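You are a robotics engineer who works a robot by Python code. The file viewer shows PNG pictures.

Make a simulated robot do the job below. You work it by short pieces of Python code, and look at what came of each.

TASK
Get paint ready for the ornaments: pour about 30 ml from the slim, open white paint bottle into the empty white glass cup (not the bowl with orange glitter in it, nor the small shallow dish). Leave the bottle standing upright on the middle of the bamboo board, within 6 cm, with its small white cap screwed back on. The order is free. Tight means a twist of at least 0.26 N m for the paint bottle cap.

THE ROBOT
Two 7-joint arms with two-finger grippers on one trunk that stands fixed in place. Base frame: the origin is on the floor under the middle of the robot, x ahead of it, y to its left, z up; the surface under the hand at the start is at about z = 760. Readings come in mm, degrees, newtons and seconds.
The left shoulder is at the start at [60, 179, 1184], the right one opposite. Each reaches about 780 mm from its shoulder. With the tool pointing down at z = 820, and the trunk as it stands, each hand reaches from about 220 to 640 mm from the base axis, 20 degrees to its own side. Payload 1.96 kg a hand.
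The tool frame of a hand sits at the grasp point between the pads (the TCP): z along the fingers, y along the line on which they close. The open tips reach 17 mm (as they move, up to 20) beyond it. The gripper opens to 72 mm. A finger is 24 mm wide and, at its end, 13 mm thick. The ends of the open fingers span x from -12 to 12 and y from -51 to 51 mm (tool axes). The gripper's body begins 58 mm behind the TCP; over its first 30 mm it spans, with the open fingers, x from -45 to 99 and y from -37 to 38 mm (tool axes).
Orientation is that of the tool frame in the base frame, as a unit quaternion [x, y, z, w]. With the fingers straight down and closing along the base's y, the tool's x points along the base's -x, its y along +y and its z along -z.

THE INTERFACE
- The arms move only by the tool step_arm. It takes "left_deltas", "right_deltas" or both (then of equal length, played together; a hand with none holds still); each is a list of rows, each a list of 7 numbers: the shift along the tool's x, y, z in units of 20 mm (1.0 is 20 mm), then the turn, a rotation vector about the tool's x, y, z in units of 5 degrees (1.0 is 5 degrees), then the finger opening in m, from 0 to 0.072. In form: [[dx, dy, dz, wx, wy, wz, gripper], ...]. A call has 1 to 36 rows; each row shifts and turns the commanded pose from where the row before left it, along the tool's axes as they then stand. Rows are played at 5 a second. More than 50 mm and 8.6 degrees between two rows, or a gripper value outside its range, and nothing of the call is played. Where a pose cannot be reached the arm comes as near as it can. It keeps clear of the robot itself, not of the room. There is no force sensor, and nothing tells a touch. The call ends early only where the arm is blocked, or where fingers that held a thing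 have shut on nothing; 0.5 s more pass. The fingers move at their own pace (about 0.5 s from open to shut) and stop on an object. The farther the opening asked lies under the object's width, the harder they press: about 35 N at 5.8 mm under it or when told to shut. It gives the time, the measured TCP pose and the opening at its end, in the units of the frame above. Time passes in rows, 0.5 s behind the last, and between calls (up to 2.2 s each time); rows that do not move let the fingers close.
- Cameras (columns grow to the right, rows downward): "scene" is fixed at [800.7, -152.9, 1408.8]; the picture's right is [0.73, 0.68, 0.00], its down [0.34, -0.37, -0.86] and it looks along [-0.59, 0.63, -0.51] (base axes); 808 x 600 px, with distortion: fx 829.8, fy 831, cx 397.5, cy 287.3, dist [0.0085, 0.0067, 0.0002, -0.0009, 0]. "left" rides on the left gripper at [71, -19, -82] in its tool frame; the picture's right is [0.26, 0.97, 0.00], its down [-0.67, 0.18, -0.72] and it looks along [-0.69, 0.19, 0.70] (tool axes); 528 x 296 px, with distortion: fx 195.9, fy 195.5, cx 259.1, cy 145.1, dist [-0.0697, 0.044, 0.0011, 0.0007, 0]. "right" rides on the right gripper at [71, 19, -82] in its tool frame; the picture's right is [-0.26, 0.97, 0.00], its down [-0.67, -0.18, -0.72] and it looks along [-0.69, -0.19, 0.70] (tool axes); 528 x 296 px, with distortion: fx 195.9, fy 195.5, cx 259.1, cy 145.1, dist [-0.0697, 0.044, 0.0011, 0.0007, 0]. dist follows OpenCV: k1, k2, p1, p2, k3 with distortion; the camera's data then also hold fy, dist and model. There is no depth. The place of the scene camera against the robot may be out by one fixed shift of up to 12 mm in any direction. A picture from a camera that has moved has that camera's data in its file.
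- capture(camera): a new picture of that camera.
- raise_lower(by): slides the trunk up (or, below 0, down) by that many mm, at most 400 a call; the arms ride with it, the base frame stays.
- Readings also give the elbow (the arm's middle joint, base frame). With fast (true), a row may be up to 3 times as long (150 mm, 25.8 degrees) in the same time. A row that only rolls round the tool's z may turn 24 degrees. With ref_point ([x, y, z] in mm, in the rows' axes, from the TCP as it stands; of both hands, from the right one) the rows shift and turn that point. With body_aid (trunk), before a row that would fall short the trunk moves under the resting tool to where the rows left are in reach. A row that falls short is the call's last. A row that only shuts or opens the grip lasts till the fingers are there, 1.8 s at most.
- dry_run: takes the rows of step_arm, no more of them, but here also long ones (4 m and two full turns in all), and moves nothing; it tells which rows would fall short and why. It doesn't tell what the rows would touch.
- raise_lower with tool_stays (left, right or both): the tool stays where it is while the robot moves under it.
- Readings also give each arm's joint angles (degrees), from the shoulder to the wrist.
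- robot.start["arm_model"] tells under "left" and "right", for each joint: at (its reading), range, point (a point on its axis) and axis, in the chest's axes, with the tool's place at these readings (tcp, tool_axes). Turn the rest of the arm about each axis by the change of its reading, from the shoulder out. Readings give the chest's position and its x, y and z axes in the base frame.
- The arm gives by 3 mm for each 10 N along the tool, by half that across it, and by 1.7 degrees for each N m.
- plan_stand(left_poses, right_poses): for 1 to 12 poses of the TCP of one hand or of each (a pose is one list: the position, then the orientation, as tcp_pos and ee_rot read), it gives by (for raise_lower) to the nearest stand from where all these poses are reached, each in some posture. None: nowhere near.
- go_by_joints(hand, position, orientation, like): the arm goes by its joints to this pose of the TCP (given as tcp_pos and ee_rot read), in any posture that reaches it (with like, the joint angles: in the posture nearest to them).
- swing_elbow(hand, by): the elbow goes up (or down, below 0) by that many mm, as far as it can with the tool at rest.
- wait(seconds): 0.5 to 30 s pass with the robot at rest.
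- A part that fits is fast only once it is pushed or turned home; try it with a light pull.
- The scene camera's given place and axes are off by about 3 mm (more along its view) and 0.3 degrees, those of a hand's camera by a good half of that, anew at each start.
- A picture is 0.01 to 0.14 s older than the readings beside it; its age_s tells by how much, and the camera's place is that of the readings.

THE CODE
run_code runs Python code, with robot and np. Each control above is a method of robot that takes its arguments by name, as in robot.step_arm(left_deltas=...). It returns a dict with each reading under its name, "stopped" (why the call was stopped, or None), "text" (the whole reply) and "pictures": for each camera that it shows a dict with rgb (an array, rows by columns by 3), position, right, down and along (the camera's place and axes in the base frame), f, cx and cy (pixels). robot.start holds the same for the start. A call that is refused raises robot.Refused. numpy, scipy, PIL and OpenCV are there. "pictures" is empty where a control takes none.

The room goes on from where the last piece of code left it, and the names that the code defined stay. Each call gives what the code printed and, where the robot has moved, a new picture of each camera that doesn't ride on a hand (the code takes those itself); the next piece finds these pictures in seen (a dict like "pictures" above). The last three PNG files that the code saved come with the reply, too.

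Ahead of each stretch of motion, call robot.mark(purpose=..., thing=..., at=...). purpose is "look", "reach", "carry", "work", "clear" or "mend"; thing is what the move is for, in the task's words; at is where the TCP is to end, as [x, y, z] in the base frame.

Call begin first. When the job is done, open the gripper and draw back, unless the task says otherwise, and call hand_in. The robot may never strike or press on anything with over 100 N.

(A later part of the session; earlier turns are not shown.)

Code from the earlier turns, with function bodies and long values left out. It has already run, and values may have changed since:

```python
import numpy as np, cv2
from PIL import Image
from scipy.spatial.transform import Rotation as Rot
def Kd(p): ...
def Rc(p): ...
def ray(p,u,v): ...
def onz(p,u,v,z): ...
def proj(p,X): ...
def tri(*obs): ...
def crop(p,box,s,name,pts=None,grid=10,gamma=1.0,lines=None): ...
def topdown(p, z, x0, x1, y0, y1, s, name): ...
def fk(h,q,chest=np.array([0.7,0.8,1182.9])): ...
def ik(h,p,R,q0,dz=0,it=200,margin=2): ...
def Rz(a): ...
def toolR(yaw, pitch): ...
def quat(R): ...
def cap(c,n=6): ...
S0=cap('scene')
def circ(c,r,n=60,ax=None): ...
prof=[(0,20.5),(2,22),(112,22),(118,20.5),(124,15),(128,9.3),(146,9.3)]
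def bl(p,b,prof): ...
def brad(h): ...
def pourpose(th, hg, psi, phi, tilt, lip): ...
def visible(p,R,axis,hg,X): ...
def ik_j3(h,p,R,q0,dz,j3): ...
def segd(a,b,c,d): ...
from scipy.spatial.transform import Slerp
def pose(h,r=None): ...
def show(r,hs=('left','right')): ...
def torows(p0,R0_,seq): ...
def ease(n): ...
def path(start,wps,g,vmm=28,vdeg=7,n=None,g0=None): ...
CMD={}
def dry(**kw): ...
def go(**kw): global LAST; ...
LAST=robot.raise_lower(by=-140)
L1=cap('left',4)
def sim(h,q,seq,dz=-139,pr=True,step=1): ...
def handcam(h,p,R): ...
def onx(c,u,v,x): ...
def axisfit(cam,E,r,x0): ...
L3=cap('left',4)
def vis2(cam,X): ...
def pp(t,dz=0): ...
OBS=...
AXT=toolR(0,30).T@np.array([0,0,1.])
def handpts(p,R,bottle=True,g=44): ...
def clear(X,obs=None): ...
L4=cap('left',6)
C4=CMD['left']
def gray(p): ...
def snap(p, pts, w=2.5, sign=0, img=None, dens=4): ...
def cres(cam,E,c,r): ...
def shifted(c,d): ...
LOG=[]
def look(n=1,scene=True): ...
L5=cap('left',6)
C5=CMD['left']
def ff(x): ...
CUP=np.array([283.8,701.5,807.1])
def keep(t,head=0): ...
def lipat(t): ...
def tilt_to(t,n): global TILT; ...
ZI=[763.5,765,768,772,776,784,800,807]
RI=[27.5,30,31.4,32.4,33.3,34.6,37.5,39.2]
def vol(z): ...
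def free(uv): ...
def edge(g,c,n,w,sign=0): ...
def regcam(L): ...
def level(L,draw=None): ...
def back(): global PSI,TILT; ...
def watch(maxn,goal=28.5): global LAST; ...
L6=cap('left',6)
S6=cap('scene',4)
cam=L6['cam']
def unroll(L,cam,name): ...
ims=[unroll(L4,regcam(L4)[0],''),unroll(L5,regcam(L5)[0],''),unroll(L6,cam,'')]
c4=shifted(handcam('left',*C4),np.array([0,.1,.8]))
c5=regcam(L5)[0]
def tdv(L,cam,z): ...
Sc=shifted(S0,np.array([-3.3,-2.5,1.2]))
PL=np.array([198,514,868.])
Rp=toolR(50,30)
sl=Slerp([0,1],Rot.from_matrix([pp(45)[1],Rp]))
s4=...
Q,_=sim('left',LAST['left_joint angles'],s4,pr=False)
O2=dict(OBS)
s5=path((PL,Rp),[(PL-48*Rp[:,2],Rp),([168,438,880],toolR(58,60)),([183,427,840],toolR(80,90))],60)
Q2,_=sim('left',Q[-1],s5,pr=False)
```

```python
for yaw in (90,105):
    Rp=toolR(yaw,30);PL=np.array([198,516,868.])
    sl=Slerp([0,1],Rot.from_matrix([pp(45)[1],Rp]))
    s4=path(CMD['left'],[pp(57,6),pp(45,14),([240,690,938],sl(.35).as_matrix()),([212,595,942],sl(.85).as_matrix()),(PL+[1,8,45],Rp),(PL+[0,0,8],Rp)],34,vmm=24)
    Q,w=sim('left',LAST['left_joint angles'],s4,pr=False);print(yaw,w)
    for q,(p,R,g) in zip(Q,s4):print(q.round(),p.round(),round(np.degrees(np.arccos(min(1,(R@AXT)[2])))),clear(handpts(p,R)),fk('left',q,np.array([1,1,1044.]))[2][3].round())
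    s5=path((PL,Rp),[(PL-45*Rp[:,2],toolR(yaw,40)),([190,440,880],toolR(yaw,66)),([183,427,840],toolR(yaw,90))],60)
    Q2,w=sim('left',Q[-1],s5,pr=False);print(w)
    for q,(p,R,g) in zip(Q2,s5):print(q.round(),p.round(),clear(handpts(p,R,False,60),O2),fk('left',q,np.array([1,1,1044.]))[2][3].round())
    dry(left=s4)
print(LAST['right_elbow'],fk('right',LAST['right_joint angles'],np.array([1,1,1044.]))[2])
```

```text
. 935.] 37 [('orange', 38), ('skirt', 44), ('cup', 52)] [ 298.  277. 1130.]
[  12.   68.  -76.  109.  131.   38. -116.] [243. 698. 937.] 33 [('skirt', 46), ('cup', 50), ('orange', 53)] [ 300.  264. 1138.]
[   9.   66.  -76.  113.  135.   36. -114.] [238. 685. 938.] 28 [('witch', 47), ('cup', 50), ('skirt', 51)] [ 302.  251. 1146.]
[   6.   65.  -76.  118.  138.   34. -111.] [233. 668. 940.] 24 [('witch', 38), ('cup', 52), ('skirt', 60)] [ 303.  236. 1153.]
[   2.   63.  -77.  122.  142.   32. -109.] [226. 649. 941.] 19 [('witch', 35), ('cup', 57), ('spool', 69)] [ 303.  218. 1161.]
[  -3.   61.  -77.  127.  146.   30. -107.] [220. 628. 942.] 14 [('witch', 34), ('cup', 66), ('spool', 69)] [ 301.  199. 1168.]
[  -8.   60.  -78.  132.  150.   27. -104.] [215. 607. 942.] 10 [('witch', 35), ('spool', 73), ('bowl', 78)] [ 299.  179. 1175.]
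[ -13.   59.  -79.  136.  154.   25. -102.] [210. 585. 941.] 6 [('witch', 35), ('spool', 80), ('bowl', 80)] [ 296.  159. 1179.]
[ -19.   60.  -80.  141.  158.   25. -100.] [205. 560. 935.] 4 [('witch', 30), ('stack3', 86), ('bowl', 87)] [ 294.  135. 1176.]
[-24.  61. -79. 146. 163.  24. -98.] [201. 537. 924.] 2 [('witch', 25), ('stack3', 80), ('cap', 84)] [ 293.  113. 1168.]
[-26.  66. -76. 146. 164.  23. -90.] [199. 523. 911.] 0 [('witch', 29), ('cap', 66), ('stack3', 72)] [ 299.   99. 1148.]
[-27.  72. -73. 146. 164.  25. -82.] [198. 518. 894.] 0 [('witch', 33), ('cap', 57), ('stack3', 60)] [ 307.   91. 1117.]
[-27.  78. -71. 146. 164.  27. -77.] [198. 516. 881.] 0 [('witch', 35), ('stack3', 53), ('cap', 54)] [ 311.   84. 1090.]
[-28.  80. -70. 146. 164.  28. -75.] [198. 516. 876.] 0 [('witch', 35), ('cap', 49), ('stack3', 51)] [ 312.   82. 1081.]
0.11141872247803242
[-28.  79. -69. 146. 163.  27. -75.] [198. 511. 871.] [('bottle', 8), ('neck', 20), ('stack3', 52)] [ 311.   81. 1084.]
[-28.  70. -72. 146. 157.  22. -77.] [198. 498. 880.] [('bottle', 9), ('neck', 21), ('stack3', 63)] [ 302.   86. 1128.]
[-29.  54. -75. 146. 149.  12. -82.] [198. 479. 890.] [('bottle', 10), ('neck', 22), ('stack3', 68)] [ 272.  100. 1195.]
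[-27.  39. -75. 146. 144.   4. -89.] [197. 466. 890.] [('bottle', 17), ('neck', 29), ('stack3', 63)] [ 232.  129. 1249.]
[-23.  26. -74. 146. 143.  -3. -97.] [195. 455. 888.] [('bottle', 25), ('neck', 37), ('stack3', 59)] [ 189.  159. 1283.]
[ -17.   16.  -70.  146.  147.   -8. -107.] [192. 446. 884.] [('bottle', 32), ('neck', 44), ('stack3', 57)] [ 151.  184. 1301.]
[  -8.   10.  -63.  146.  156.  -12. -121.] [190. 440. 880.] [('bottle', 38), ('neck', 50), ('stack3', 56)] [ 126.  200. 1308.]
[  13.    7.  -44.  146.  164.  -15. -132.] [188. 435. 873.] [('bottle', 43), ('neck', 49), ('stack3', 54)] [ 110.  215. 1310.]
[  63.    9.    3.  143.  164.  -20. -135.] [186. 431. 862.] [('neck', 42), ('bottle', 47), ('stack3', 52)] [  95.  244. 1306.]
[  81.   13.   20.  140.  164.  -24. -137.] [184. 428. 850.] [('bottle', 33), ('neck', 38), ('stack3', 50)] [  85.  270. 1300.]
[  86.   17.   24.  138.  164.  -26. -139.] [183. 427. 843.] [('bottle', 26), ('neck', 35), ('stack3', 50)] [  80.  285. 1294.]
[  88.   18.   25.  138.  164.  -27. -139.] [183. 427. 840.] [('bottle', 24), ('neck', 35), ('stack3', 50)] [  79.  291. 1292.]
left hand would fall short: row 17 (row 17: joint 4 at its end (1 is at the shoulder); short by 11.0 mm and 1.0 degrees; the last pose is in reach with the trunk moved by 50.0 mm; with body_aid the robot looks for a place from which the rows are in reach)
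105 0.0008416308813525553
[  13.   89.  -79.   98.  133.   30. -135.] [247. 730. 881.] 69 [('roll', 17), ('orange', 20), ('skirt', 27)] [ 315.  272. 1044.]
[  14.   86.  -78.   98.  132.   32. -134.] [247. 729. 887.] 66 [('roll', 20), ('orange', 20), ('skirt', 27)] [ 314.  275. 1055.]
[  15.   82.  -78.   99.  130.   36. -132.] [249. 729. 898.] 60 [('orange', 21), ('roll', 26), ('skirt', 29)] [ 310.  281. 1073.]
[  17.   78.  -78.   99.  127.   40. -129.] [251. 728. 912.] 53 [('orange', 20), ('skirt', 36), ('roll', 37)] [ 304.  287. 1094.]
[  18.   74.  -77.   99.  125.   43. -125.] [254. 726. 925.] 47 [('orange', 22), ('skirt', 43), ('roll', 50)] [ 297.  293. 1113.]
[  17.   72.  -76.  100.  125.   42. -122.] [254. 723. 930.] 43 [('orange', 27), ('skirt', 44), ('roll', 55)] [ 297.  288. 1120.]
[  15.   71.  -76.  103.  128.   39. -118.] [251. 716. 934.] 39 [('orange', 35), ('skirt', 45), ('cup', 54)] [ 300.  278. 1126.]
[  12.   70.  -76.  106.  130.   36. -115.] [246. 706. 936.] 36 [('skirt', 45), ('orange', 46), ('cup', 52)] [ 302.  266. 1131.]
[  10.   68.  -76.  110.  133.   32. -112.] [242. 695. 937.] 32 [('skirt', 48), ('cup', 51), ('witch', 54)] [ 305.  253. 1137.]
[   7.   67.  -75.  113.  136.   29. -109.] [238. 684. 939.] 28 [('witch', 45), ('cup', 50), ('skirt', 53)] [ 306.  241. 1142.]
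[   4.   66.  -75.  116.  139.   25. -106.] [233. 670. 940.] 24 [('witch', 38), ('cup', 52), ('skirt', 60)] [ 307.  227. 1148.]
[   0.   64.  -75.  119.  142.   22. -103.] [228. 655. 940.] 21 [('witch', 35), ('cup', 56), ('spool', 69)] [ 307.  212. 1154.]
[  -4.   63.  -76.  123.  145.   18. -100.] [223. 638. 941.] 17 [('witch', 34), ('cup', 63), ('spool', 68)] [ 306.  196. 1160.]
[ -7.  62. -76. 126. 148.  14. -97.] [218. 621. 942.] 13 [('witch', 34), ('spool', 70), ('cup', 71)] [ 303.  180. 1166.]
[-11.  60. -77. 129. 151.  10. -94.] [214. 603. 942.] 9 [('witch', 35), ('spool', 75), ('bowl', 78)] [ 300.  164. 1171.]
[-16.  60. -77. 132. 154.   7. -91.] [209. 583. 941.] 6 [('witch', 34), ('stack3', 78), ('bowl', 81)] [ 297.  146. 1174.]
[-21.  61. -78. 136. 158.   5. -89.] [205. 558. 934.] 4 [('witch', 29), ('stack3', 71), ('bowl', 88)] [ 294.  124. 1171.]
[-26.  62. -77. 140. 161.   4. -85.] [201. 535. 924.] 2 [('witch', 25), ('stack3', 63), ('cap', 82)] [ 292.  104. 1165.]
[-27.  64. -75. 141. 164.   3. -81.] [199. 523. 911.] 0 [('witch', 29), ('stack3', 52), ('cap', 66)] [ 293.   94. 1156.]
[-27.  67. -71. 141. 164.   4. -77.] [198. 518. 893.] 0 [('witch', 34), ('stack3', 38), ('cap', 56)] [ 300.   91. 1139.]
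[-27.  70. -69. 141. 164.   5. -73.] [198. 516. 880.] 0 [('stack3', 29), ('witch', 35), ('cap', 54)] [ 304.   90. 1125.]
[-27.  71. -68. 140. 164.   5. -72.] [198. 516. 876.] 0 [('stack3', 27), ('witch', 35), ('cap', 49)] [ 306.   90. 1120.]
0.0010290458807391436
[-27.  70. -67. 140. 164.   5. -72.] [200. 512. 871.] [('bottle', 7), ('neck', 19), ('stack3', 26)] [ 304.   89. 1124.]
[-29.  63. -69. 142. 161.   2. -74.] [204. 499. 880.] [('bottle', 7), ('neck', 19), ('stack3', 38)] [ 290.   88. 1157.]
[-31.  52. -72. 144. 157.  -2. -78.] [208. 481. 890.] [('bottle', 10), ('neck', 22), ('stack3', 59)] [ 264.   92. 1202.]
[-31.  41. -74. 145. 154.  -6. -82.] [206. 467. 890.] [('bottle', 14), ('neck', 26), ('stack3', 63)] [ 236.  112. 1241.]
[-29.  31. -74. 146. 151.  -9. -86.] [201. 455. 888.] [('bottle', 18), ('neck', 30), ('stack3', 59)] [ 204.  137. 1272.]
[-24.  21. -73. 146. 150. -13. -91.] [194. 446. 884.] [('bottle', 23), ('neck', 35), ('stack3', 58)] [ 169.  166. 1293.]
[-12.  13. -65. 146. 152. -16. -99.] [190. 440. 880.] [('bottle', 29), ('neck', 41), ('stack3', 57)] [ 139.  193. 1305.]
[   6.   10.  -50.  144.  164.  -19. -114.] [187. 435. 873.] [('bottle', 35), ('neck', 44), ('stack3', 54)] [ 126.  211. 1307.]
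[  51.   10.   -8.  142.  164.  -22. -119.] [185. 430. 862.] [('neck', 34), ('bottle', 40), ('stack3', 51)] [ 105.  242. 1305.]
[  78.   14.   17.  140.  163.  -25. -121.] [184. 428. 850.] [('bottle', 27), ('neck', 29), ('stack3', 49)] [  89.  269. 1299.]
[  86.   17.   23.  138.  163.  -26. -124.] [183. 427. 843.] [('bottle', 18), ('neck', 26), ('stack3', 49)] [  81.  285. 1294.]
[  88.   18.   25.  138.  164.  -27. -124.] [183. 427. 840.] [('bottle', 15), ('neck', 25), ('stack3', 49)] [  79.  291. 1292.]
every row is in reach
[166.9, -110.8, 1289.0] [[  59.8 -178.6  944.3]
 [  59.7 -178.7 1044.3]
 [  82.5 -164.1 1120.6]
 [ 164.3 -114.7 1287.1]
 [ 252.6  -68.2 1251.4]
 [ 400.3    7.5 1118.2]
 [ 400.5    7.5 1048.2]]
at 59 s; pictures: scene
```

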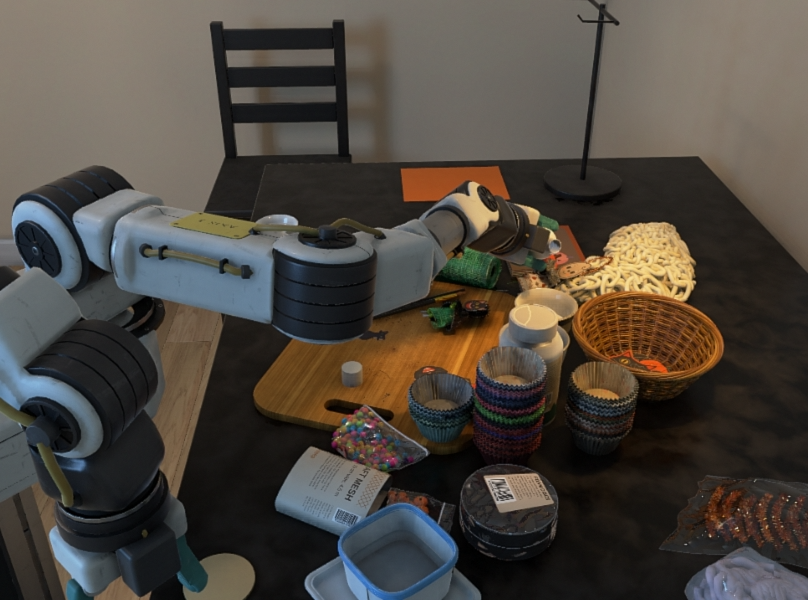

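```python
CH=np.array([1,1,1044.])
def armd(ql,qr):
    a=fk('left',ql,CH);b=fk('right',qr,CH);A=list(a[2][[0,1,3,4,5]])+[a[0]];B=list(b[2][[0,1,3,4,5]])+[b[0]]
    return round(min(segd(A[i],A[i+1],B[j],B[j+1]) for i in range(5) for j in range(5)))
qr=LAST['right_joint angles']
for yaw in (10,25,120):
    Rp=toolR(yaw,30)
    sl=Slerp([0,1],Rot.from_matrix([pp(45)[1],Rp]))
    s4=path(CMD['left'],[pp(57,6),pp(45,14),([240,690,942],sl(.3).as_matrix()),([212,595,945],sl(.8).as_matrix()),(PL+[1,8,45],Rp),(PL+[0,0,8],Rp)],34,vmm=24)
    Q,w=sim('left',LAST['left_joint angles'],s4,pr=False);print(yaw,w)
    for q,(p,R,g) in list(zip(Q,s4))[4:]:print(q.round(),clear(handpts(p,R))[0],fk('left',q,CH)[2][3].round(),armd(q,qr))
    y2=yaw+(90-yaw)*.5
    s5=path((PL,Rp),[(PL-45*Rp[:,2],toolR(yaw,40)),([190 if yaw>90 else 155,450,885],toolR(y2,66)),([183,427,840],toolR(90,90))],60)
    Q2,w=sim('left',Q[-1],s5,pr=False);print(w)
    for q,(p,R,g) in zip(Q2,s5):print(q.round(),clear(handpts(p,R,False,60),O2)[0],fk('left',q,CH)[2][3].round(),armd(q,qr))
    dry(left=s4)
```

```text
10 0.0009178391973904414
[  19.   73.  -77.   98.  124.   44. -125.] ('orange', 22) [ 296.  294. 1114.] 303
[  21.   70.  -77.  100.  123.   51. -125.] ('orange', 30) [ 287.  300. 1131.] 311
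[  24.   60.  -71.  103.  118.   54. -131.] ('orange', 47) [ 265.  305. 1171.] 322
[  30.   49.  -62.  107.  111.   54. -136.] ('witch', 52) [ 229.  311. 1211.] 334
[  38.   39.  -53.  110.  104.   54. -139.] ('witch', 40) [ 190.  315. 1240.] 345
[  50.   32.  -40.  113.   96.   54. -141.] ('witch', 37) [ 149.  318. 1261.] 347
[  66.   26.  -24.  116.   89.   54. -141.] ('witch', 37) [ 107.  319. 1273.] 347
[  82.   24.   -8.  119.   83.   54. -141.] ('witch', 37) [  74.  317. 1278.] 347
[  93.   23.    2.  123.   80.   54. -144.] ('witch', 33) [  54.  314. 1281.] 347
[ 103.   24.   11.  127.   78.   54. -146.] ('witch', 25) [  34.  316. 1278.] 347
[ 109.   27.   16.  128.   76.   54. -149.] ('witch', 29) [  18.  325. 1270.] 347
[ 110.   30.   16.  129.   78.   53. -153.] ('witch', 33) [  14.  336. 1262.] 347
[ 110.   33.   16.  128.   79.   53. -155.] ('witch', 35) [  10.  345. 1254.] 347
[ 110.   34.   16.  128.   79.   52. -156.] ('witch', 35) [   9.  348. 1251.] 347
0.06899001571106853
[ 110.   34.   15.  128.   78.   52. -156.] ('bottle', 6) [   8.  350. 1250.] 347
[ 110.   30.   14.  129.   75.   52. -152.] ('bottle', 5) [  12.  336. 1261.] 347
[ 109.   25.   12.  130.   69.   51. -147.] ('bottle', 9) [  18.  318. 1275.] 347
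[ 108.   21.   11.  133.   70.   46. -143.] ('bottle', 13) [  26.  304. 1284.] 347
[ 107.   17.   12.  137.   73.   41. -139.] ('bottle', 13) [  34.  288. 1292.] 347
[ 105.   13.   12.  141.   75.   36. -134.] ('bottle', 14) [  42.  272. 1300.] 347
[ 103.   10.   13.  144.   76.   31. -128.] ('bottle', 18) [  49.  256. 1305.] 347
[  99.    6.   12.  146.   74.   26. -119.] ('bottle', 23) [  56.  242. 1309.] 347
[  86.    5.    2.  146.   66.   22. -103.] ('bottle', 30) [  65.  234. 1311.] 341
[ 63.   4. -17. 146.  54.  18. -82.] ('bottle', 37) [  73.  227. 1312.] 335
[ 38.   4. -39. 146.  42.  17. -62.] ('bottle', 43) [  80.  222. 1312.] 329
[ 18.   5. -56. 146.  36.  18. -48.] ('bottle', 48) [  92.  219. 1312.] 324
[  7.   8. -65. 146.  36.  19. -39.] ('bottle', 52) [ 109.  216. 1310.] 316
[  4.  12. -66. 146.  38.  21. -33.] ('neck', 47) [ 127.  214. 1306.] 308
[  4.  17. -64. 144.  41.  25. -27.] ('neck', 43) [ 152.  216. 1298.] 301
[  5.  23. -62. 142.  44.  29. -22.] ('bottle', 37) [ 175.  219. 1288.] 294
[  6.  27. -60. 140.  46.  33. -17.] ('bottle', 29) [ 193.  222. 1278.] 290
[  7.  29. -59. 138.  47.  35. -15.] ('bottle', 25) [ 203.  225. 1271.] 289
[  7.  30. -59. 138.  48.  36. -14.] ('bottle', 24) [ 206.  226. 1269.] 288
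every row is in reach
25 0.0008856848100960092
[  19.   74.  -77.   98.  125.   44. -125.] ('orange', 22) [ 297.  293. 1113.] 302
[  20.   70.  -77.  101.  123.   50. -125.] ('orange', 31) [ 289.  297. 1131.] 308
[  21.   62.  -74.  106.  121.   54. -128.] ('skirt', 51) [ 276.  296. 1161.] 313
[  24.   52.  -68.  110.  117.   54. -133.] ('witch', 48) [ 248.  298. 1200.] 322
[  29.   43.  -61.  114.  113.   54. -137.] ('witch', 39) [ 218.  299. 1231.] 331
[  35.   35.  -54.  119.  109.   54. -140.] ('witch', 37) [ 183.  299. 1255.] 339
[  44.   28.  -45.  123.  105.   54. -142.] ('witch', 37) [ 148.  299. 1272.] 347
[  54.   23.  -35.  127.  102.   54. -144.] ('witch', 37) [ 120.  296. 1282.] 347
[  64.   20.  -26.  132.  101.   54. -147.] ('witch', 32) [  99.  293. 1288.] 347
[  77.   19.  -14.  136.  100.   54. -151.] ('witch', 25) [  78.  297. 1289.] 347
[  89.   21.   -2.  137.  100.   54. -155.] ('witch', 29) [  60.  308. 1284.] 347
[  92.   25.    0.  138.  102.   54. -160.] ('witch', 33) [  55.  322. 1276.] 347
[  94.   28.    2.  138.  104.   54. -163.] ('witch', 35) [  51.  333. 1268.] 347
[  94.   29.    2.  137.  104.   54. -164.] ('witch', 35) [  50.  337. 1265.] 347
0.09057149181179627
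[  94.   29.    2.  137.  104.   54. -165.] ('bottle', 6) [  49.  339. 1264.] 347
[  94.   25.    0.  139.   99.   52. -160.] ('bottle', 5) [  48.  322. 1275.] 347
[  94.   19.   -2.  140.   91.   48. -153.] ('bottle', 8) [  49.  298. 1289.] 347
[  93.   15.   -2.  144.   92.   42. -148.] ('bottle', 14) [  54.  280. 1297.] 347
[  90.   11.   -2.  146.   93.   36. -143.] ('bottle', 17) [  58.  262. 1304.] 347
[  79.    8.  -11.  146.   89.   31. -131.] ('bottle', 22) [  68.  251. 1307.] 347
[  55.    7.  -31.  146.   83.   27. -117.] ('bottle', 28) [  81.  240. 1309.] 339
[  25.    8.  -57.  146.   75.   24. -100.] ('bottle', 35) [  98.  228. 1309.] 327
[  2.  13. -77. 146.  69.  23. -83.] ('bottle', 42) [ 126.  214. 1306.] 308
[ -7.  19. -83. 146.  66.  26. -71.] ('bottle', 44) [ 156.  200. 1298.] 287
[-10.  24. -84. 146.  65.  30. -62.] ('bottle', 47) [ 178.  192. 1289.] 272
[-11.  28. -83. 146.  65.  32. -54.] ('bottle', 49) [ 196.  186. 1280.] 260
[-10.  33. -80. 145.  65.  36. -45.] ('neck', 44) [ 215.  185. 1268.] 251
[ -8.  38. -76. 142.  64.  40. -37.] ('bottle', 39) [ 234.  188. 1254.] 246
[ -6.  41. -73. 140.  64.  44. -30.] ('bottle', 30) [ 247.  193. 1241.] 243
[ -4.  43. -71. 138.  64.  46. -26.] ('bottle', 25) [ 255.  197. 1234.] 243
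[ -4.  44. -71. 138.  64.  47. -25.] ('bottle', 24) [ 257.  198. 1231.] 243
every row is in reach
120 0.0009312222593167333
[  19.   73.  -77.   99.  124.   44. -125.] ('orange', 22) [ 296.  294. 1115.] 303
[  17.   72.  -77.  101.  126.   41. -121.] ('orange', 30) [ 298.  284. 1121.] 294
[  14.   71.  -77.  104.  128.   37. -117.] ('orange', 41) [ 302.  271. 1127.] 281
[  10.   69.  -77.  108.  130.   32. -113.] ('skirt', 51) [ 305.  257. 1132.] 267
[   7.   68.  -76.  111.  132.   28. -110.] ('witch', 55) [ 307.  243. 1137.] 254
[   4.   67.  -76.  113.  135.   23. -106.] ('witch', 47) [ 308.  230. 1142.] 242
[   1.   66.  -75.  116.  137.   18. -103.] ('witch', 41) [ 308.  217. 1148.] 231
[ -2.  64. -75. 118. 139.  12. -99.] ('witch', 38) [ 307.  205. 1155.] 220
[ -4.  62. -74. 120. 142.   7. -96.] ('witch', 37) [ 305.  192. 1162.] 211
[ -7.  61. -74. 122. 145.   2. -93.] ('witch', 37) [ 302.  180. 1169.] 201
[-10.  59. -74. 124. 148.  -4. -89.] ('witch', 37) [ 298.  168. 1175.] 193
[-14.  58. -74. 126. 151.  -8. -86.] ('witch', 37) [ 294.  155. 1180.] 182
[-18.  58. -74. 129. 155. -12. -82.] ('witch', 32) [ 292.  137. 1180.] 166
[-22.  59. -73. 131. 158. -15. -78.] ('witch', 25) [ 290.  120. 1177.] 152
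[-23.  60. -71. 132. 162. -18. -74.] ('witch', 29) [ 292.  115. 1171.] 145
[-23.  63. -68. 132. 163. -16. -72.] ('stack3', 32) [ 298.  112. 1158.] 140
[-22.  64. -66. 132. 164. -15. -69.] ('stack3', 18) [ 303.  114. 1148.] 139
[-22.  65. -65. 132. 164. -15. -69.] ('stack3', 14) [ 304.  114. 1145.] 139
0.0009688989358051302
[-22.  64. -64. 132. 164. -15. -68.] ('bottle', 7) [ 303.  115. 1148.] 140
[-23.  58. -65. 133. 163. -18. -71.] ('bottle', 6) [ 290.  113. 1174.] 145
[-25.  50. -67. 134. 162. -21. -74.] ('bottle', 9) [ 267.  116. 1209.] 159
[-25.  42. -68. 137. 160. -19. -79.] ('bottle', 13) [ 244.  127. 1238.] 182
[-24.  33. -69. 140. 158. -17. -84.] ('bottle', 12) [ 218.  143. 1263.] 210
[-21.  25. -69. 143. 155. -16. -91.] ('bottle', 12) [ 187.  164. 1285.] 243
[-15.  16. -67. 144. 153. -17. -99.] ('bottle', 16) [ 153.  187. 1300.] 277
[  -2.   10.  -58.  144.  158.  -19. -111.] ('bottle', 24) [ 127.  204. 1307.] 301
[  24.    8.  -34.  143.  164.  -21. -123.] ('bottle', 33) [ 113.  223. 1308.] 319
[  64.   10.    4.  141.  164.  -23. -130.] ('neck', 36) [  96.  249. 1305.] 339
[  81.   14.   19.  139.  164.  -25. -135.] ('bottle', 32) [  86.  272. 1299.] 347
[  86.   17.   24.  138.  164.  -27. -138.] ('bottle', 26) [  80.  286. 1294.] 347
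[  88.   18.   25.  138.  164.  -27. -139.] ('bottle', 24) [  79.  291. 1292.] 347
every row is in reach
at 59 s; pictures: scene
```

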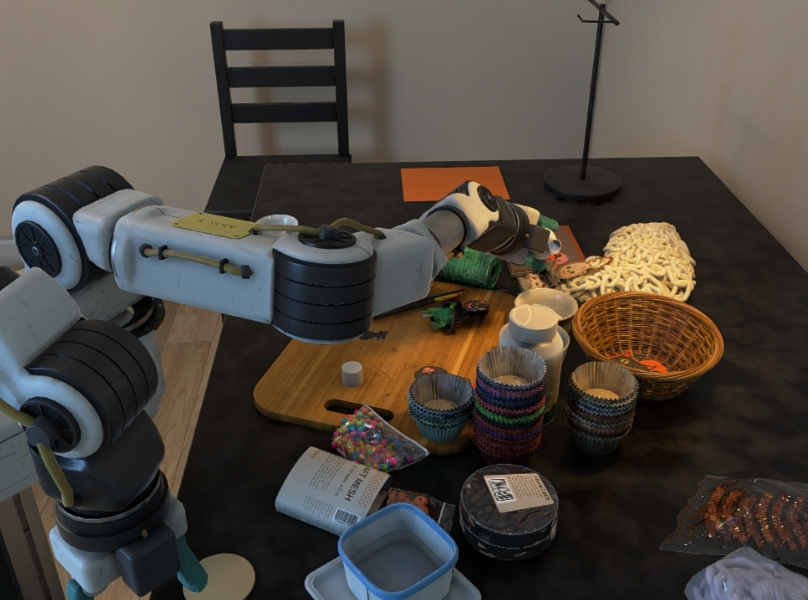

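```python
PL=np.array([196,517,868.]);Rp=toolR(10,30)
sl=Slerp([0,1],Rot.from_matrix([pp(45)[1],Rp]))
s4=path(CMD['left'],[pp(57,6),pp(45,14),([240,690,942],sl(.3).as_matrix()),([212,595,945],sl(.8).as_matrix()),(PL+[1,8,45],Rp),(PL+[0,0,7],Rp)],34,vmm=21,vdeg=6)
robot.mark(purpose='carry',thing='white paint bottle to the middle of the bamboo board',at=PL.tolist())
go(left=s4)
L7=cap('left',3);S7=cap('scene',3);C7=CMD['left']
crop(L7,(0,0,528,296),3,'a.png',grid=20)
crop(S7,(300,200,480,400),6,'b.png',lines=bl(Sc,PL+[-2.5,-.5,7-96],prof))
```

```text
t 63.9 stopped None chest [0.9, 1.6, 1044.1]
left [194.8, 517.1, 874.8] [-0.076, 0.862, 0.043, 0.499] 40.9 [113.5, 34.0, 19.1, 128.3, 77.0, 51.3, -155.8] [2.4, 343.4, 1247.9]
 err [-1.2  0.1 -0.2] [-0.1 -0.1  0. ]
at 64 s; pictures: scene, a.png, b.png
```

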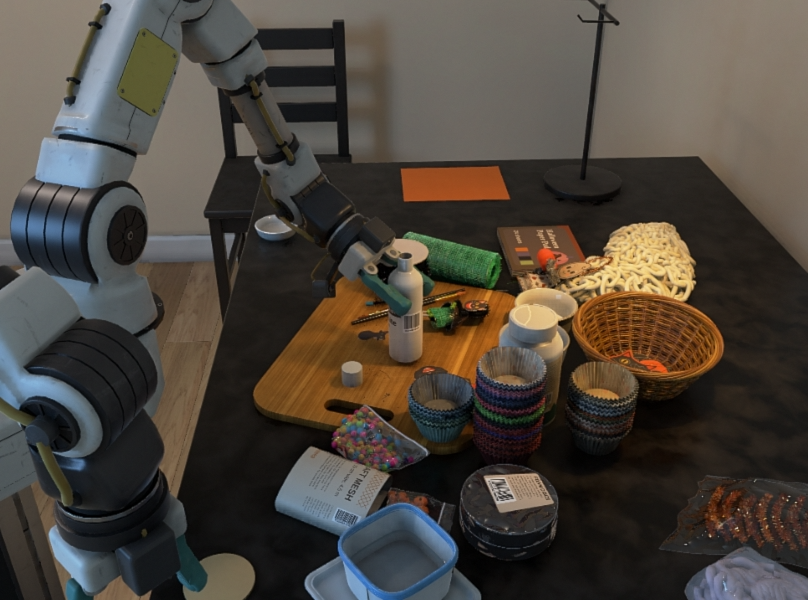

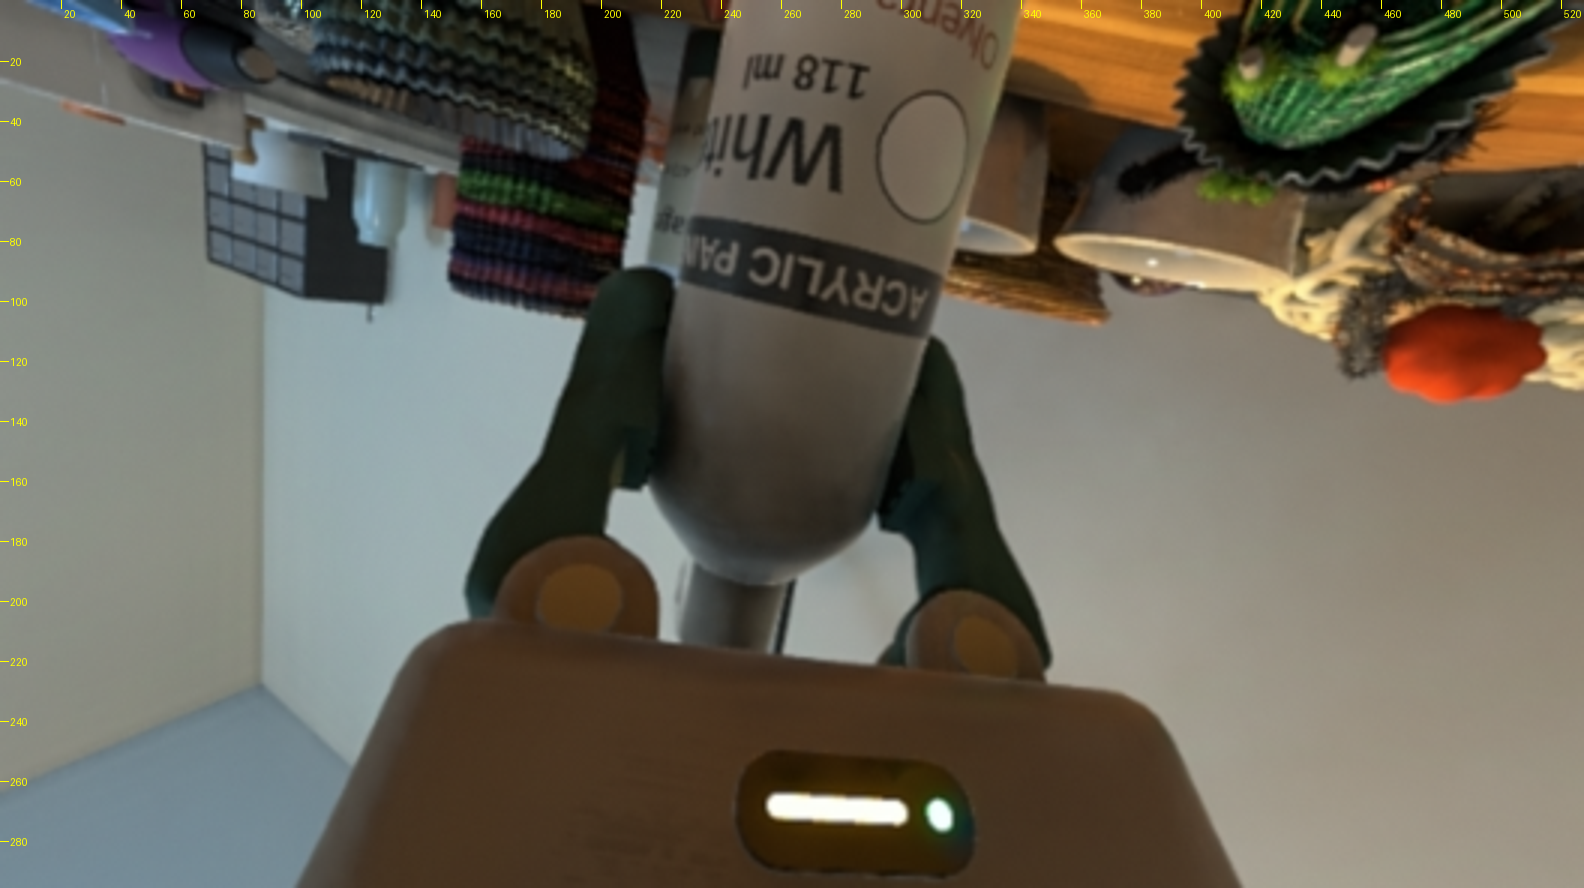

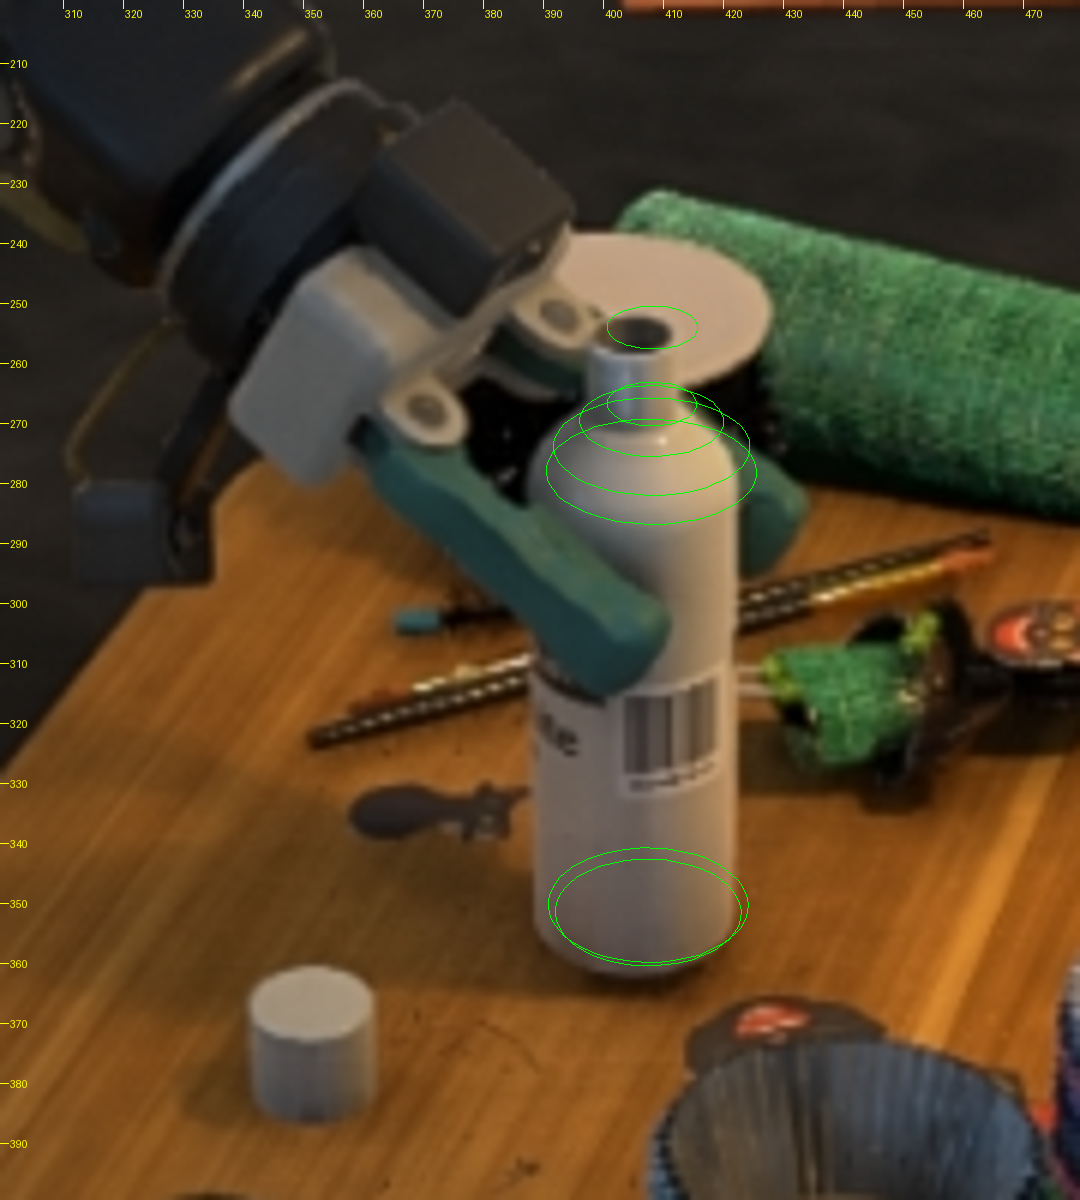

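```python
def shiftpx(A,B,box,m=14):
    x0,y0,x1,y1=box;a=gray(A).astype(np.float32);b=gray(B).astype(np.float32)
    up=lambda z:cv2.resize(z,None,fx=8,fy=8,interpolation=cv2.INTER_CUBIC)
    r=cv2.matchTemplate(up(b[y0-m:y1+m,x0-m:x1+m]),up(a[y0:y1,x0:x1]),cv2.TM_CCOEFF_NORMED);_,v,_,l=cv2.minMaxLoc(r);return l[0]/8-m,l[1]/8-m,round(v,3)
PL[2]=866
go(left=path(CMD['left'],[(PL,Rp)],34,n=3))
S8=cap('scene',3);L8=cap('left',2)
print('barcode',shiftpx(S7,S8,(402,311,421,333)),'body',shiftpx(S7,S8,(360,235,385,272)),'expected',np.diff(proj(S0,[PL+[0,0,9-45],PL-[0,0,45]]),axis=0),np.diff(proj(S0,[PL+[-50,-30,9+30],PL+[-50,-30,30]]),axis=0))
print('slip',shiftpx(L7,L8,(245,20,320,100)),shiftpx(L3,L8,(245,20,320,100)))
crop(S8,(300,200,480,400),6,'b.png',lines=bl(S0,PL+[-2.5,-.5,-96],prof))
```

```text
t 64.7 stopped None chest [1.5, 1.3, 1043.9]
left [195.7, 516.1, 870.0] [-0.074, 0.862, 0.044, 0.5] 40.9 [113.3, 35.4, 19.0, 128.0, 77.5, 51.0, -157.2] [-4.2, 351.7, 1244.2]
 err [-0.3 -0.9  4. ] [ 0.1 -0.2 -0.1]
barcode (-0.25, 3.75, 0.975) body (-0.375, 4.0, 0.994) expected [[-0.   5.9]] [[0.2 6.3]]
slip (0.0, 0.0, 0.985) (-0.25, -0.5, 0.877)
at 65 s; pictures: scene, b.png
```

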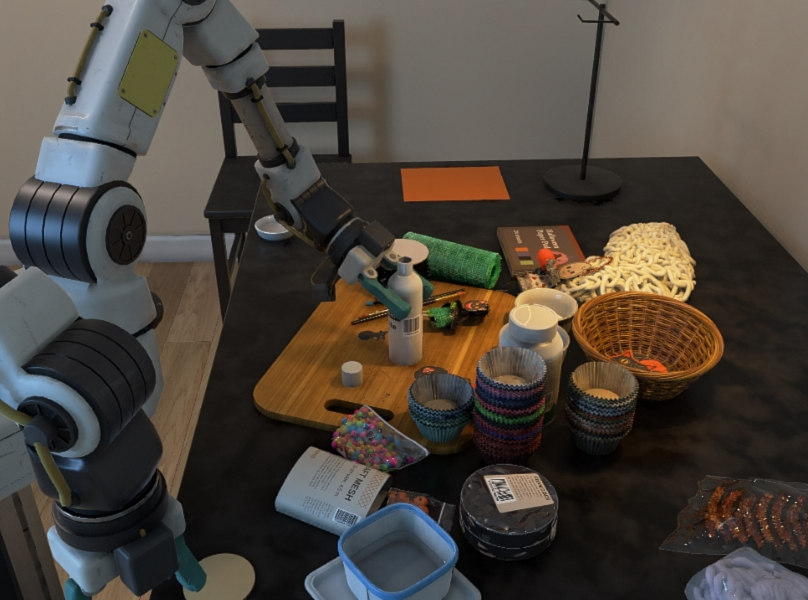

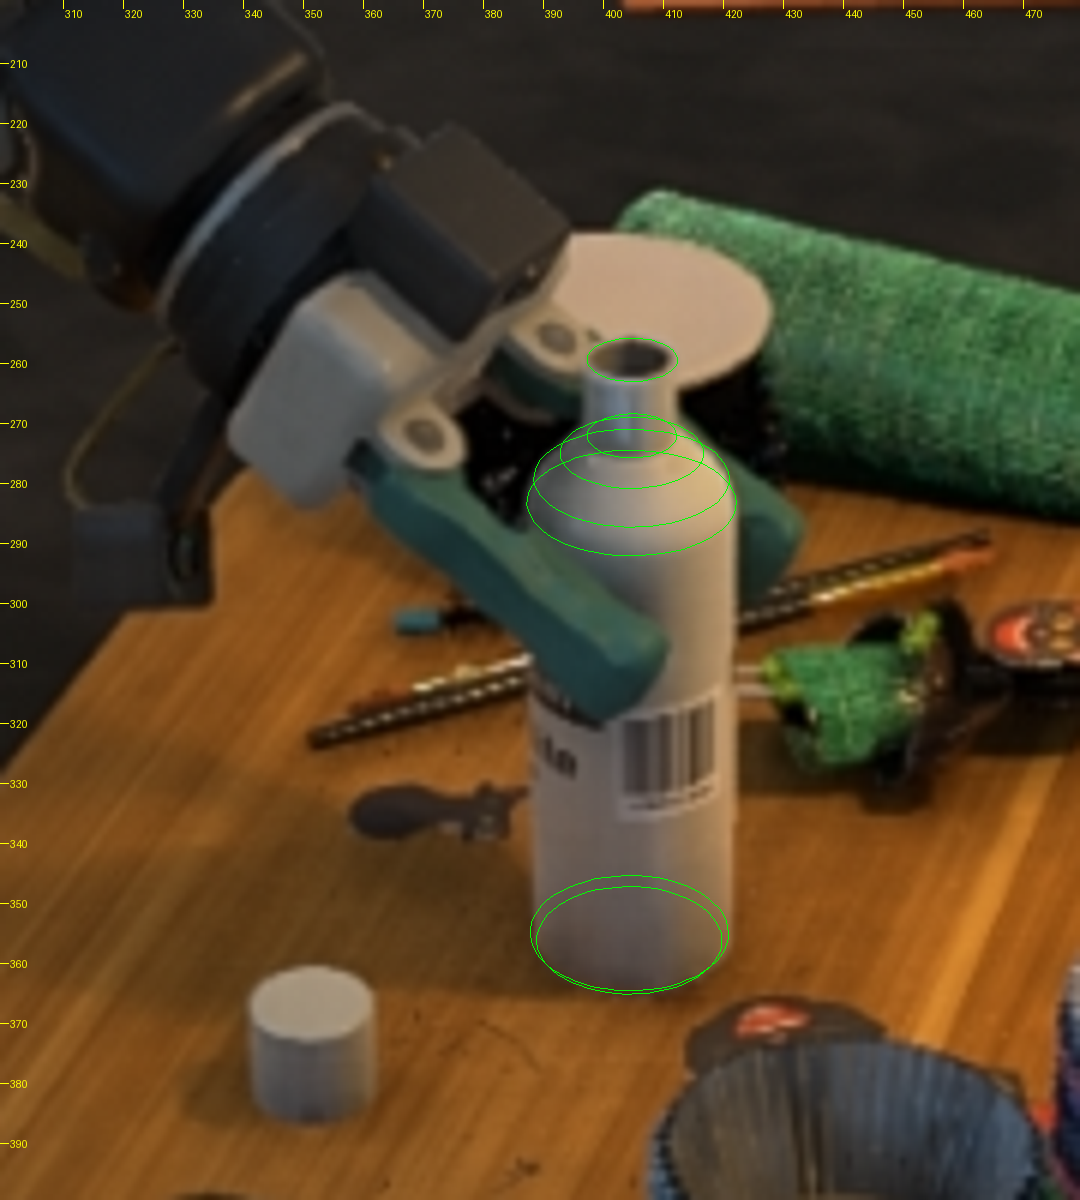

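```python
B2=np.array([193.5,516.5,773.]);O2['bottle']=(*B2[:2],22,892);O2['neck']=(*B2[:2],10,920)
print(onz(S0,351.4,366.7,794))
PL[2]=869
for y1,y2,y3 in((10,25,90),(10,35,120),(10,20,60)):
    s5=[(PL,Rp,50),(PL,Rp,66),(PL,Rp,66)]+path((PL,Rp),[(PL-50*Rp[:,2],toolR(y1,42)),([148,462,885],toolR(y2,76)),([183,428,838],toolR(y3,90))],66,vdeg=8)
    s5=[(p,R,g if i<11 else 46) for i,(p,R,g) in enumerate(s5)]
    Q2,w=sim('left',LAST['left_joint angles'],s5,pr=False);print(y1,y2,y3,w,len(s5))
    for q,(p,R,g) in list(zip(Q2,s5))[3::2]+[(Q2[-1],s5[-1])]:print(q.round(),clear(handpts(p,R,False,g),O2)[0],fk('left',q,CH)[2][3].round())
    print(clear(handpts(np.array([183,428,796.]),toolR(y3,90),False,46),O2))
    dry(left=s5)
```

```text
[183.  429.2 794. ]
10 25 90 0.0009972870329069637 21
[ 113.   34.   18.  128.   76.   50. -155.] ('bottle', 11) [  -0.  348. 1249.]
[ 112.   24.   14.  130.   66.   50. -144.] ('bottle', 13) [  14.  313. 1277.]
[ 105.   15.   13.  135.   58.   39. -127.] ('bottle', 13) [  40.  279. 1297.]
[ 95.   8.  10. 139.  39.  29. -97.] ('bottle', 19) [  59.  250. 1307.]
[ 86.   6.   8. 141.  20.  26. -63.] ('bottle', 32) [  69.  242. 1309.]
[ 80.   7.   6. 142.  12.  24. -38.] ('neck', 42) [  74.  242. 1309.]
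[ 73.   9.   3. 142.   5.  24. -12.] ('neck', 38) [  83.  250. 1306.]
[ 66.  13.  -0. 140.   1.  25.  11.] ('bottle', 30) [  98.  264. 1300.]
[ 62.  16.  -2. 138.   1.  26.  24.] ('bottle', 24) [ 110.  275. 1294.]
[ 61.  17.  -2. 137.   2.  26.  25.] ('bottle', 23) [ 112.  277. 1293.]
[('bottle', 23), ('neck', 35), ('stack3', 57)]
every row is in reach
10 35 120 0.0009919039941956279 24
[ 113.   34.   18.  128.   76.   50. -155.] ('bottle', 11) [  -0.  348. 1249.]
[ 112.   24.   14.  130.   66.   50. -144.] ('bottle', 13) [  14.  313. 1277.]
[ 106.   15.   13.  136.   61.   38. -128.] ('bottle', 15) [  38.  279. 1297.]
[ 97.   8.  11. 140.  46.  28. -99.] ('bottle', 22) [  57.  249. 1307.]
[ 86.   6.   8. 141.  20.  24. -58.] ('bottle', 33) [  68.  239. 1310.]
[ 82.   5.   6. 143.  14.  23. -34.] ('neck', 43) [  72.  237. 1310.]
[ 76.   6.   4. 143.   7.  22.  -9.] ('neck', 42) [  77.  240. 1309.]
[ 71.   9.   2. 143.   2.  23.  14.] ('neck', 36) [  85.  248. 1307.]
[ 65.  12.  -1. 141.   0.  24.  34.] ('bottle', 27) [  96.  259. 1302.]
[ 61.  15.  -3. 138.   2.  25.  49.] ('bottle', 14) [ 109.  271. 1296.]
[ 60.  17.  -4. 137.   3.  26.  54.] ('bottle', 9) [ 114.  276. 1293.]
[ 60.  17.  -4. 137.   3.  26.  54.] ('bottle', 9) [ 114.  276. 1293.]
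[('bottle', 9), ('neck', 21), ('stack3', 56)]
every row is in reach
10 20 60 0.0009018258169465565 18
[ 113.   34.   18.  128.   76.   50. -155.] ('bottle', 11) [  -0.  348. 1249.]
[ 112.   25.   14.  130.   66.   50. -144.] ('bottle', 13) [  13.  314. 1276.]
[ 105.   15.   12.  134.   57.   39. -128.] ('bottle', 12) [  39.  281. 1296.]
[ 95.   9.  10. 138.  38.  31. -99.] ('bottle', 17) [  59.  253. 1306.]
[ 85.   7.   8. 140.  18.  27. -66.] ('bottle', 30) [  69.  245. 1308.]
[ 77.   9.   5. 141.   8.  26. -37.] ('neck', 28) [  80.  253. 1305.]
[ 67.  15.   1. 139.   1.  25. -11.] ('bottle', 20) [  99.  271. 1297.]
[ 64.  17.   0. 137.  -0.  26.  -4.] ('bottle', 16) [ 109.  278. 1293.]
[ 64.  17.   0. 137.  -0.  26.  -4.] ('bottle', 16) [ 109.  278. 1293.]
[('bottle', 15), ('neck', 27), ('stack3', 51)]
every row is in reach
at 65 s; pictures: scene
```

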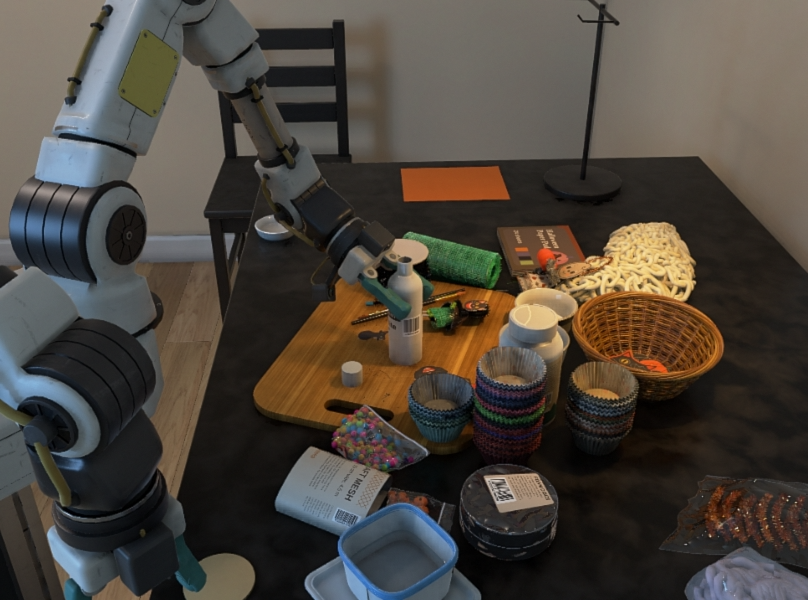

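```python
robot.mark(purpose='clear',thing='white paint bottle',at=PL.tolist())
go(left=[(PL,Rp,50),(PL,Rp,66)])
assert LAST['left_opening']>58
Rcap=toolR(88,90)
s5=path((PL,Rp),[(PL-50*Rp[:,2],toolR(10,42)),([148,462,885],toolR(25,76)),([183,428,835],Rcap)],66,vdeg=8)
s5=[(p,R,g if i<9 else 46) for i,(p,R,g) in enumerate(s5)]
robot.mark(purpose='reach',thing='small white cap',at=[183,428,796])
go(left=s5)
L9=cap('left',4);S9=cap('scene',3);C9=CMD['left'];c9=handcam('left',*C9)
crop(L9,(140,0,380,230),5,'a.png',lines=[proj(c9,circ([183,428,z],13)) for z in(773,794)])
crop(S9,(280,200,460,400),6,'b.png')
```

```text
t 65.8 stopped None chest [-0.1, 1.5, 1043.1]
left [195.4, 516.6, 869.9] [-0.075, 0.862, 0.043, 0.499] 65.5 [113.3, 35.1, 19.0, 128.1, 77.3, 51.0, -156.8] [-3.2, 349.6, 1248.8]
 err [-0.6 -0.4  0.9] [-0.  -0.1 -0.1]
t 69.7 stopped None chest [0.4, 1.1, 1043.1]
left [183.0, 428.9, 837.6] [-0.696, 0.718, 0.0, 0.0] 45.6 [61.7, 16.6, -2.3, 137.7, 1.7, 25.6, 22.7] [111.1, 276.4, 1292.7]
 err [0.  0.9 2.6] [-0.  -0.   0.2]
at 70 s; pictures: scene, a.png, b.png
```

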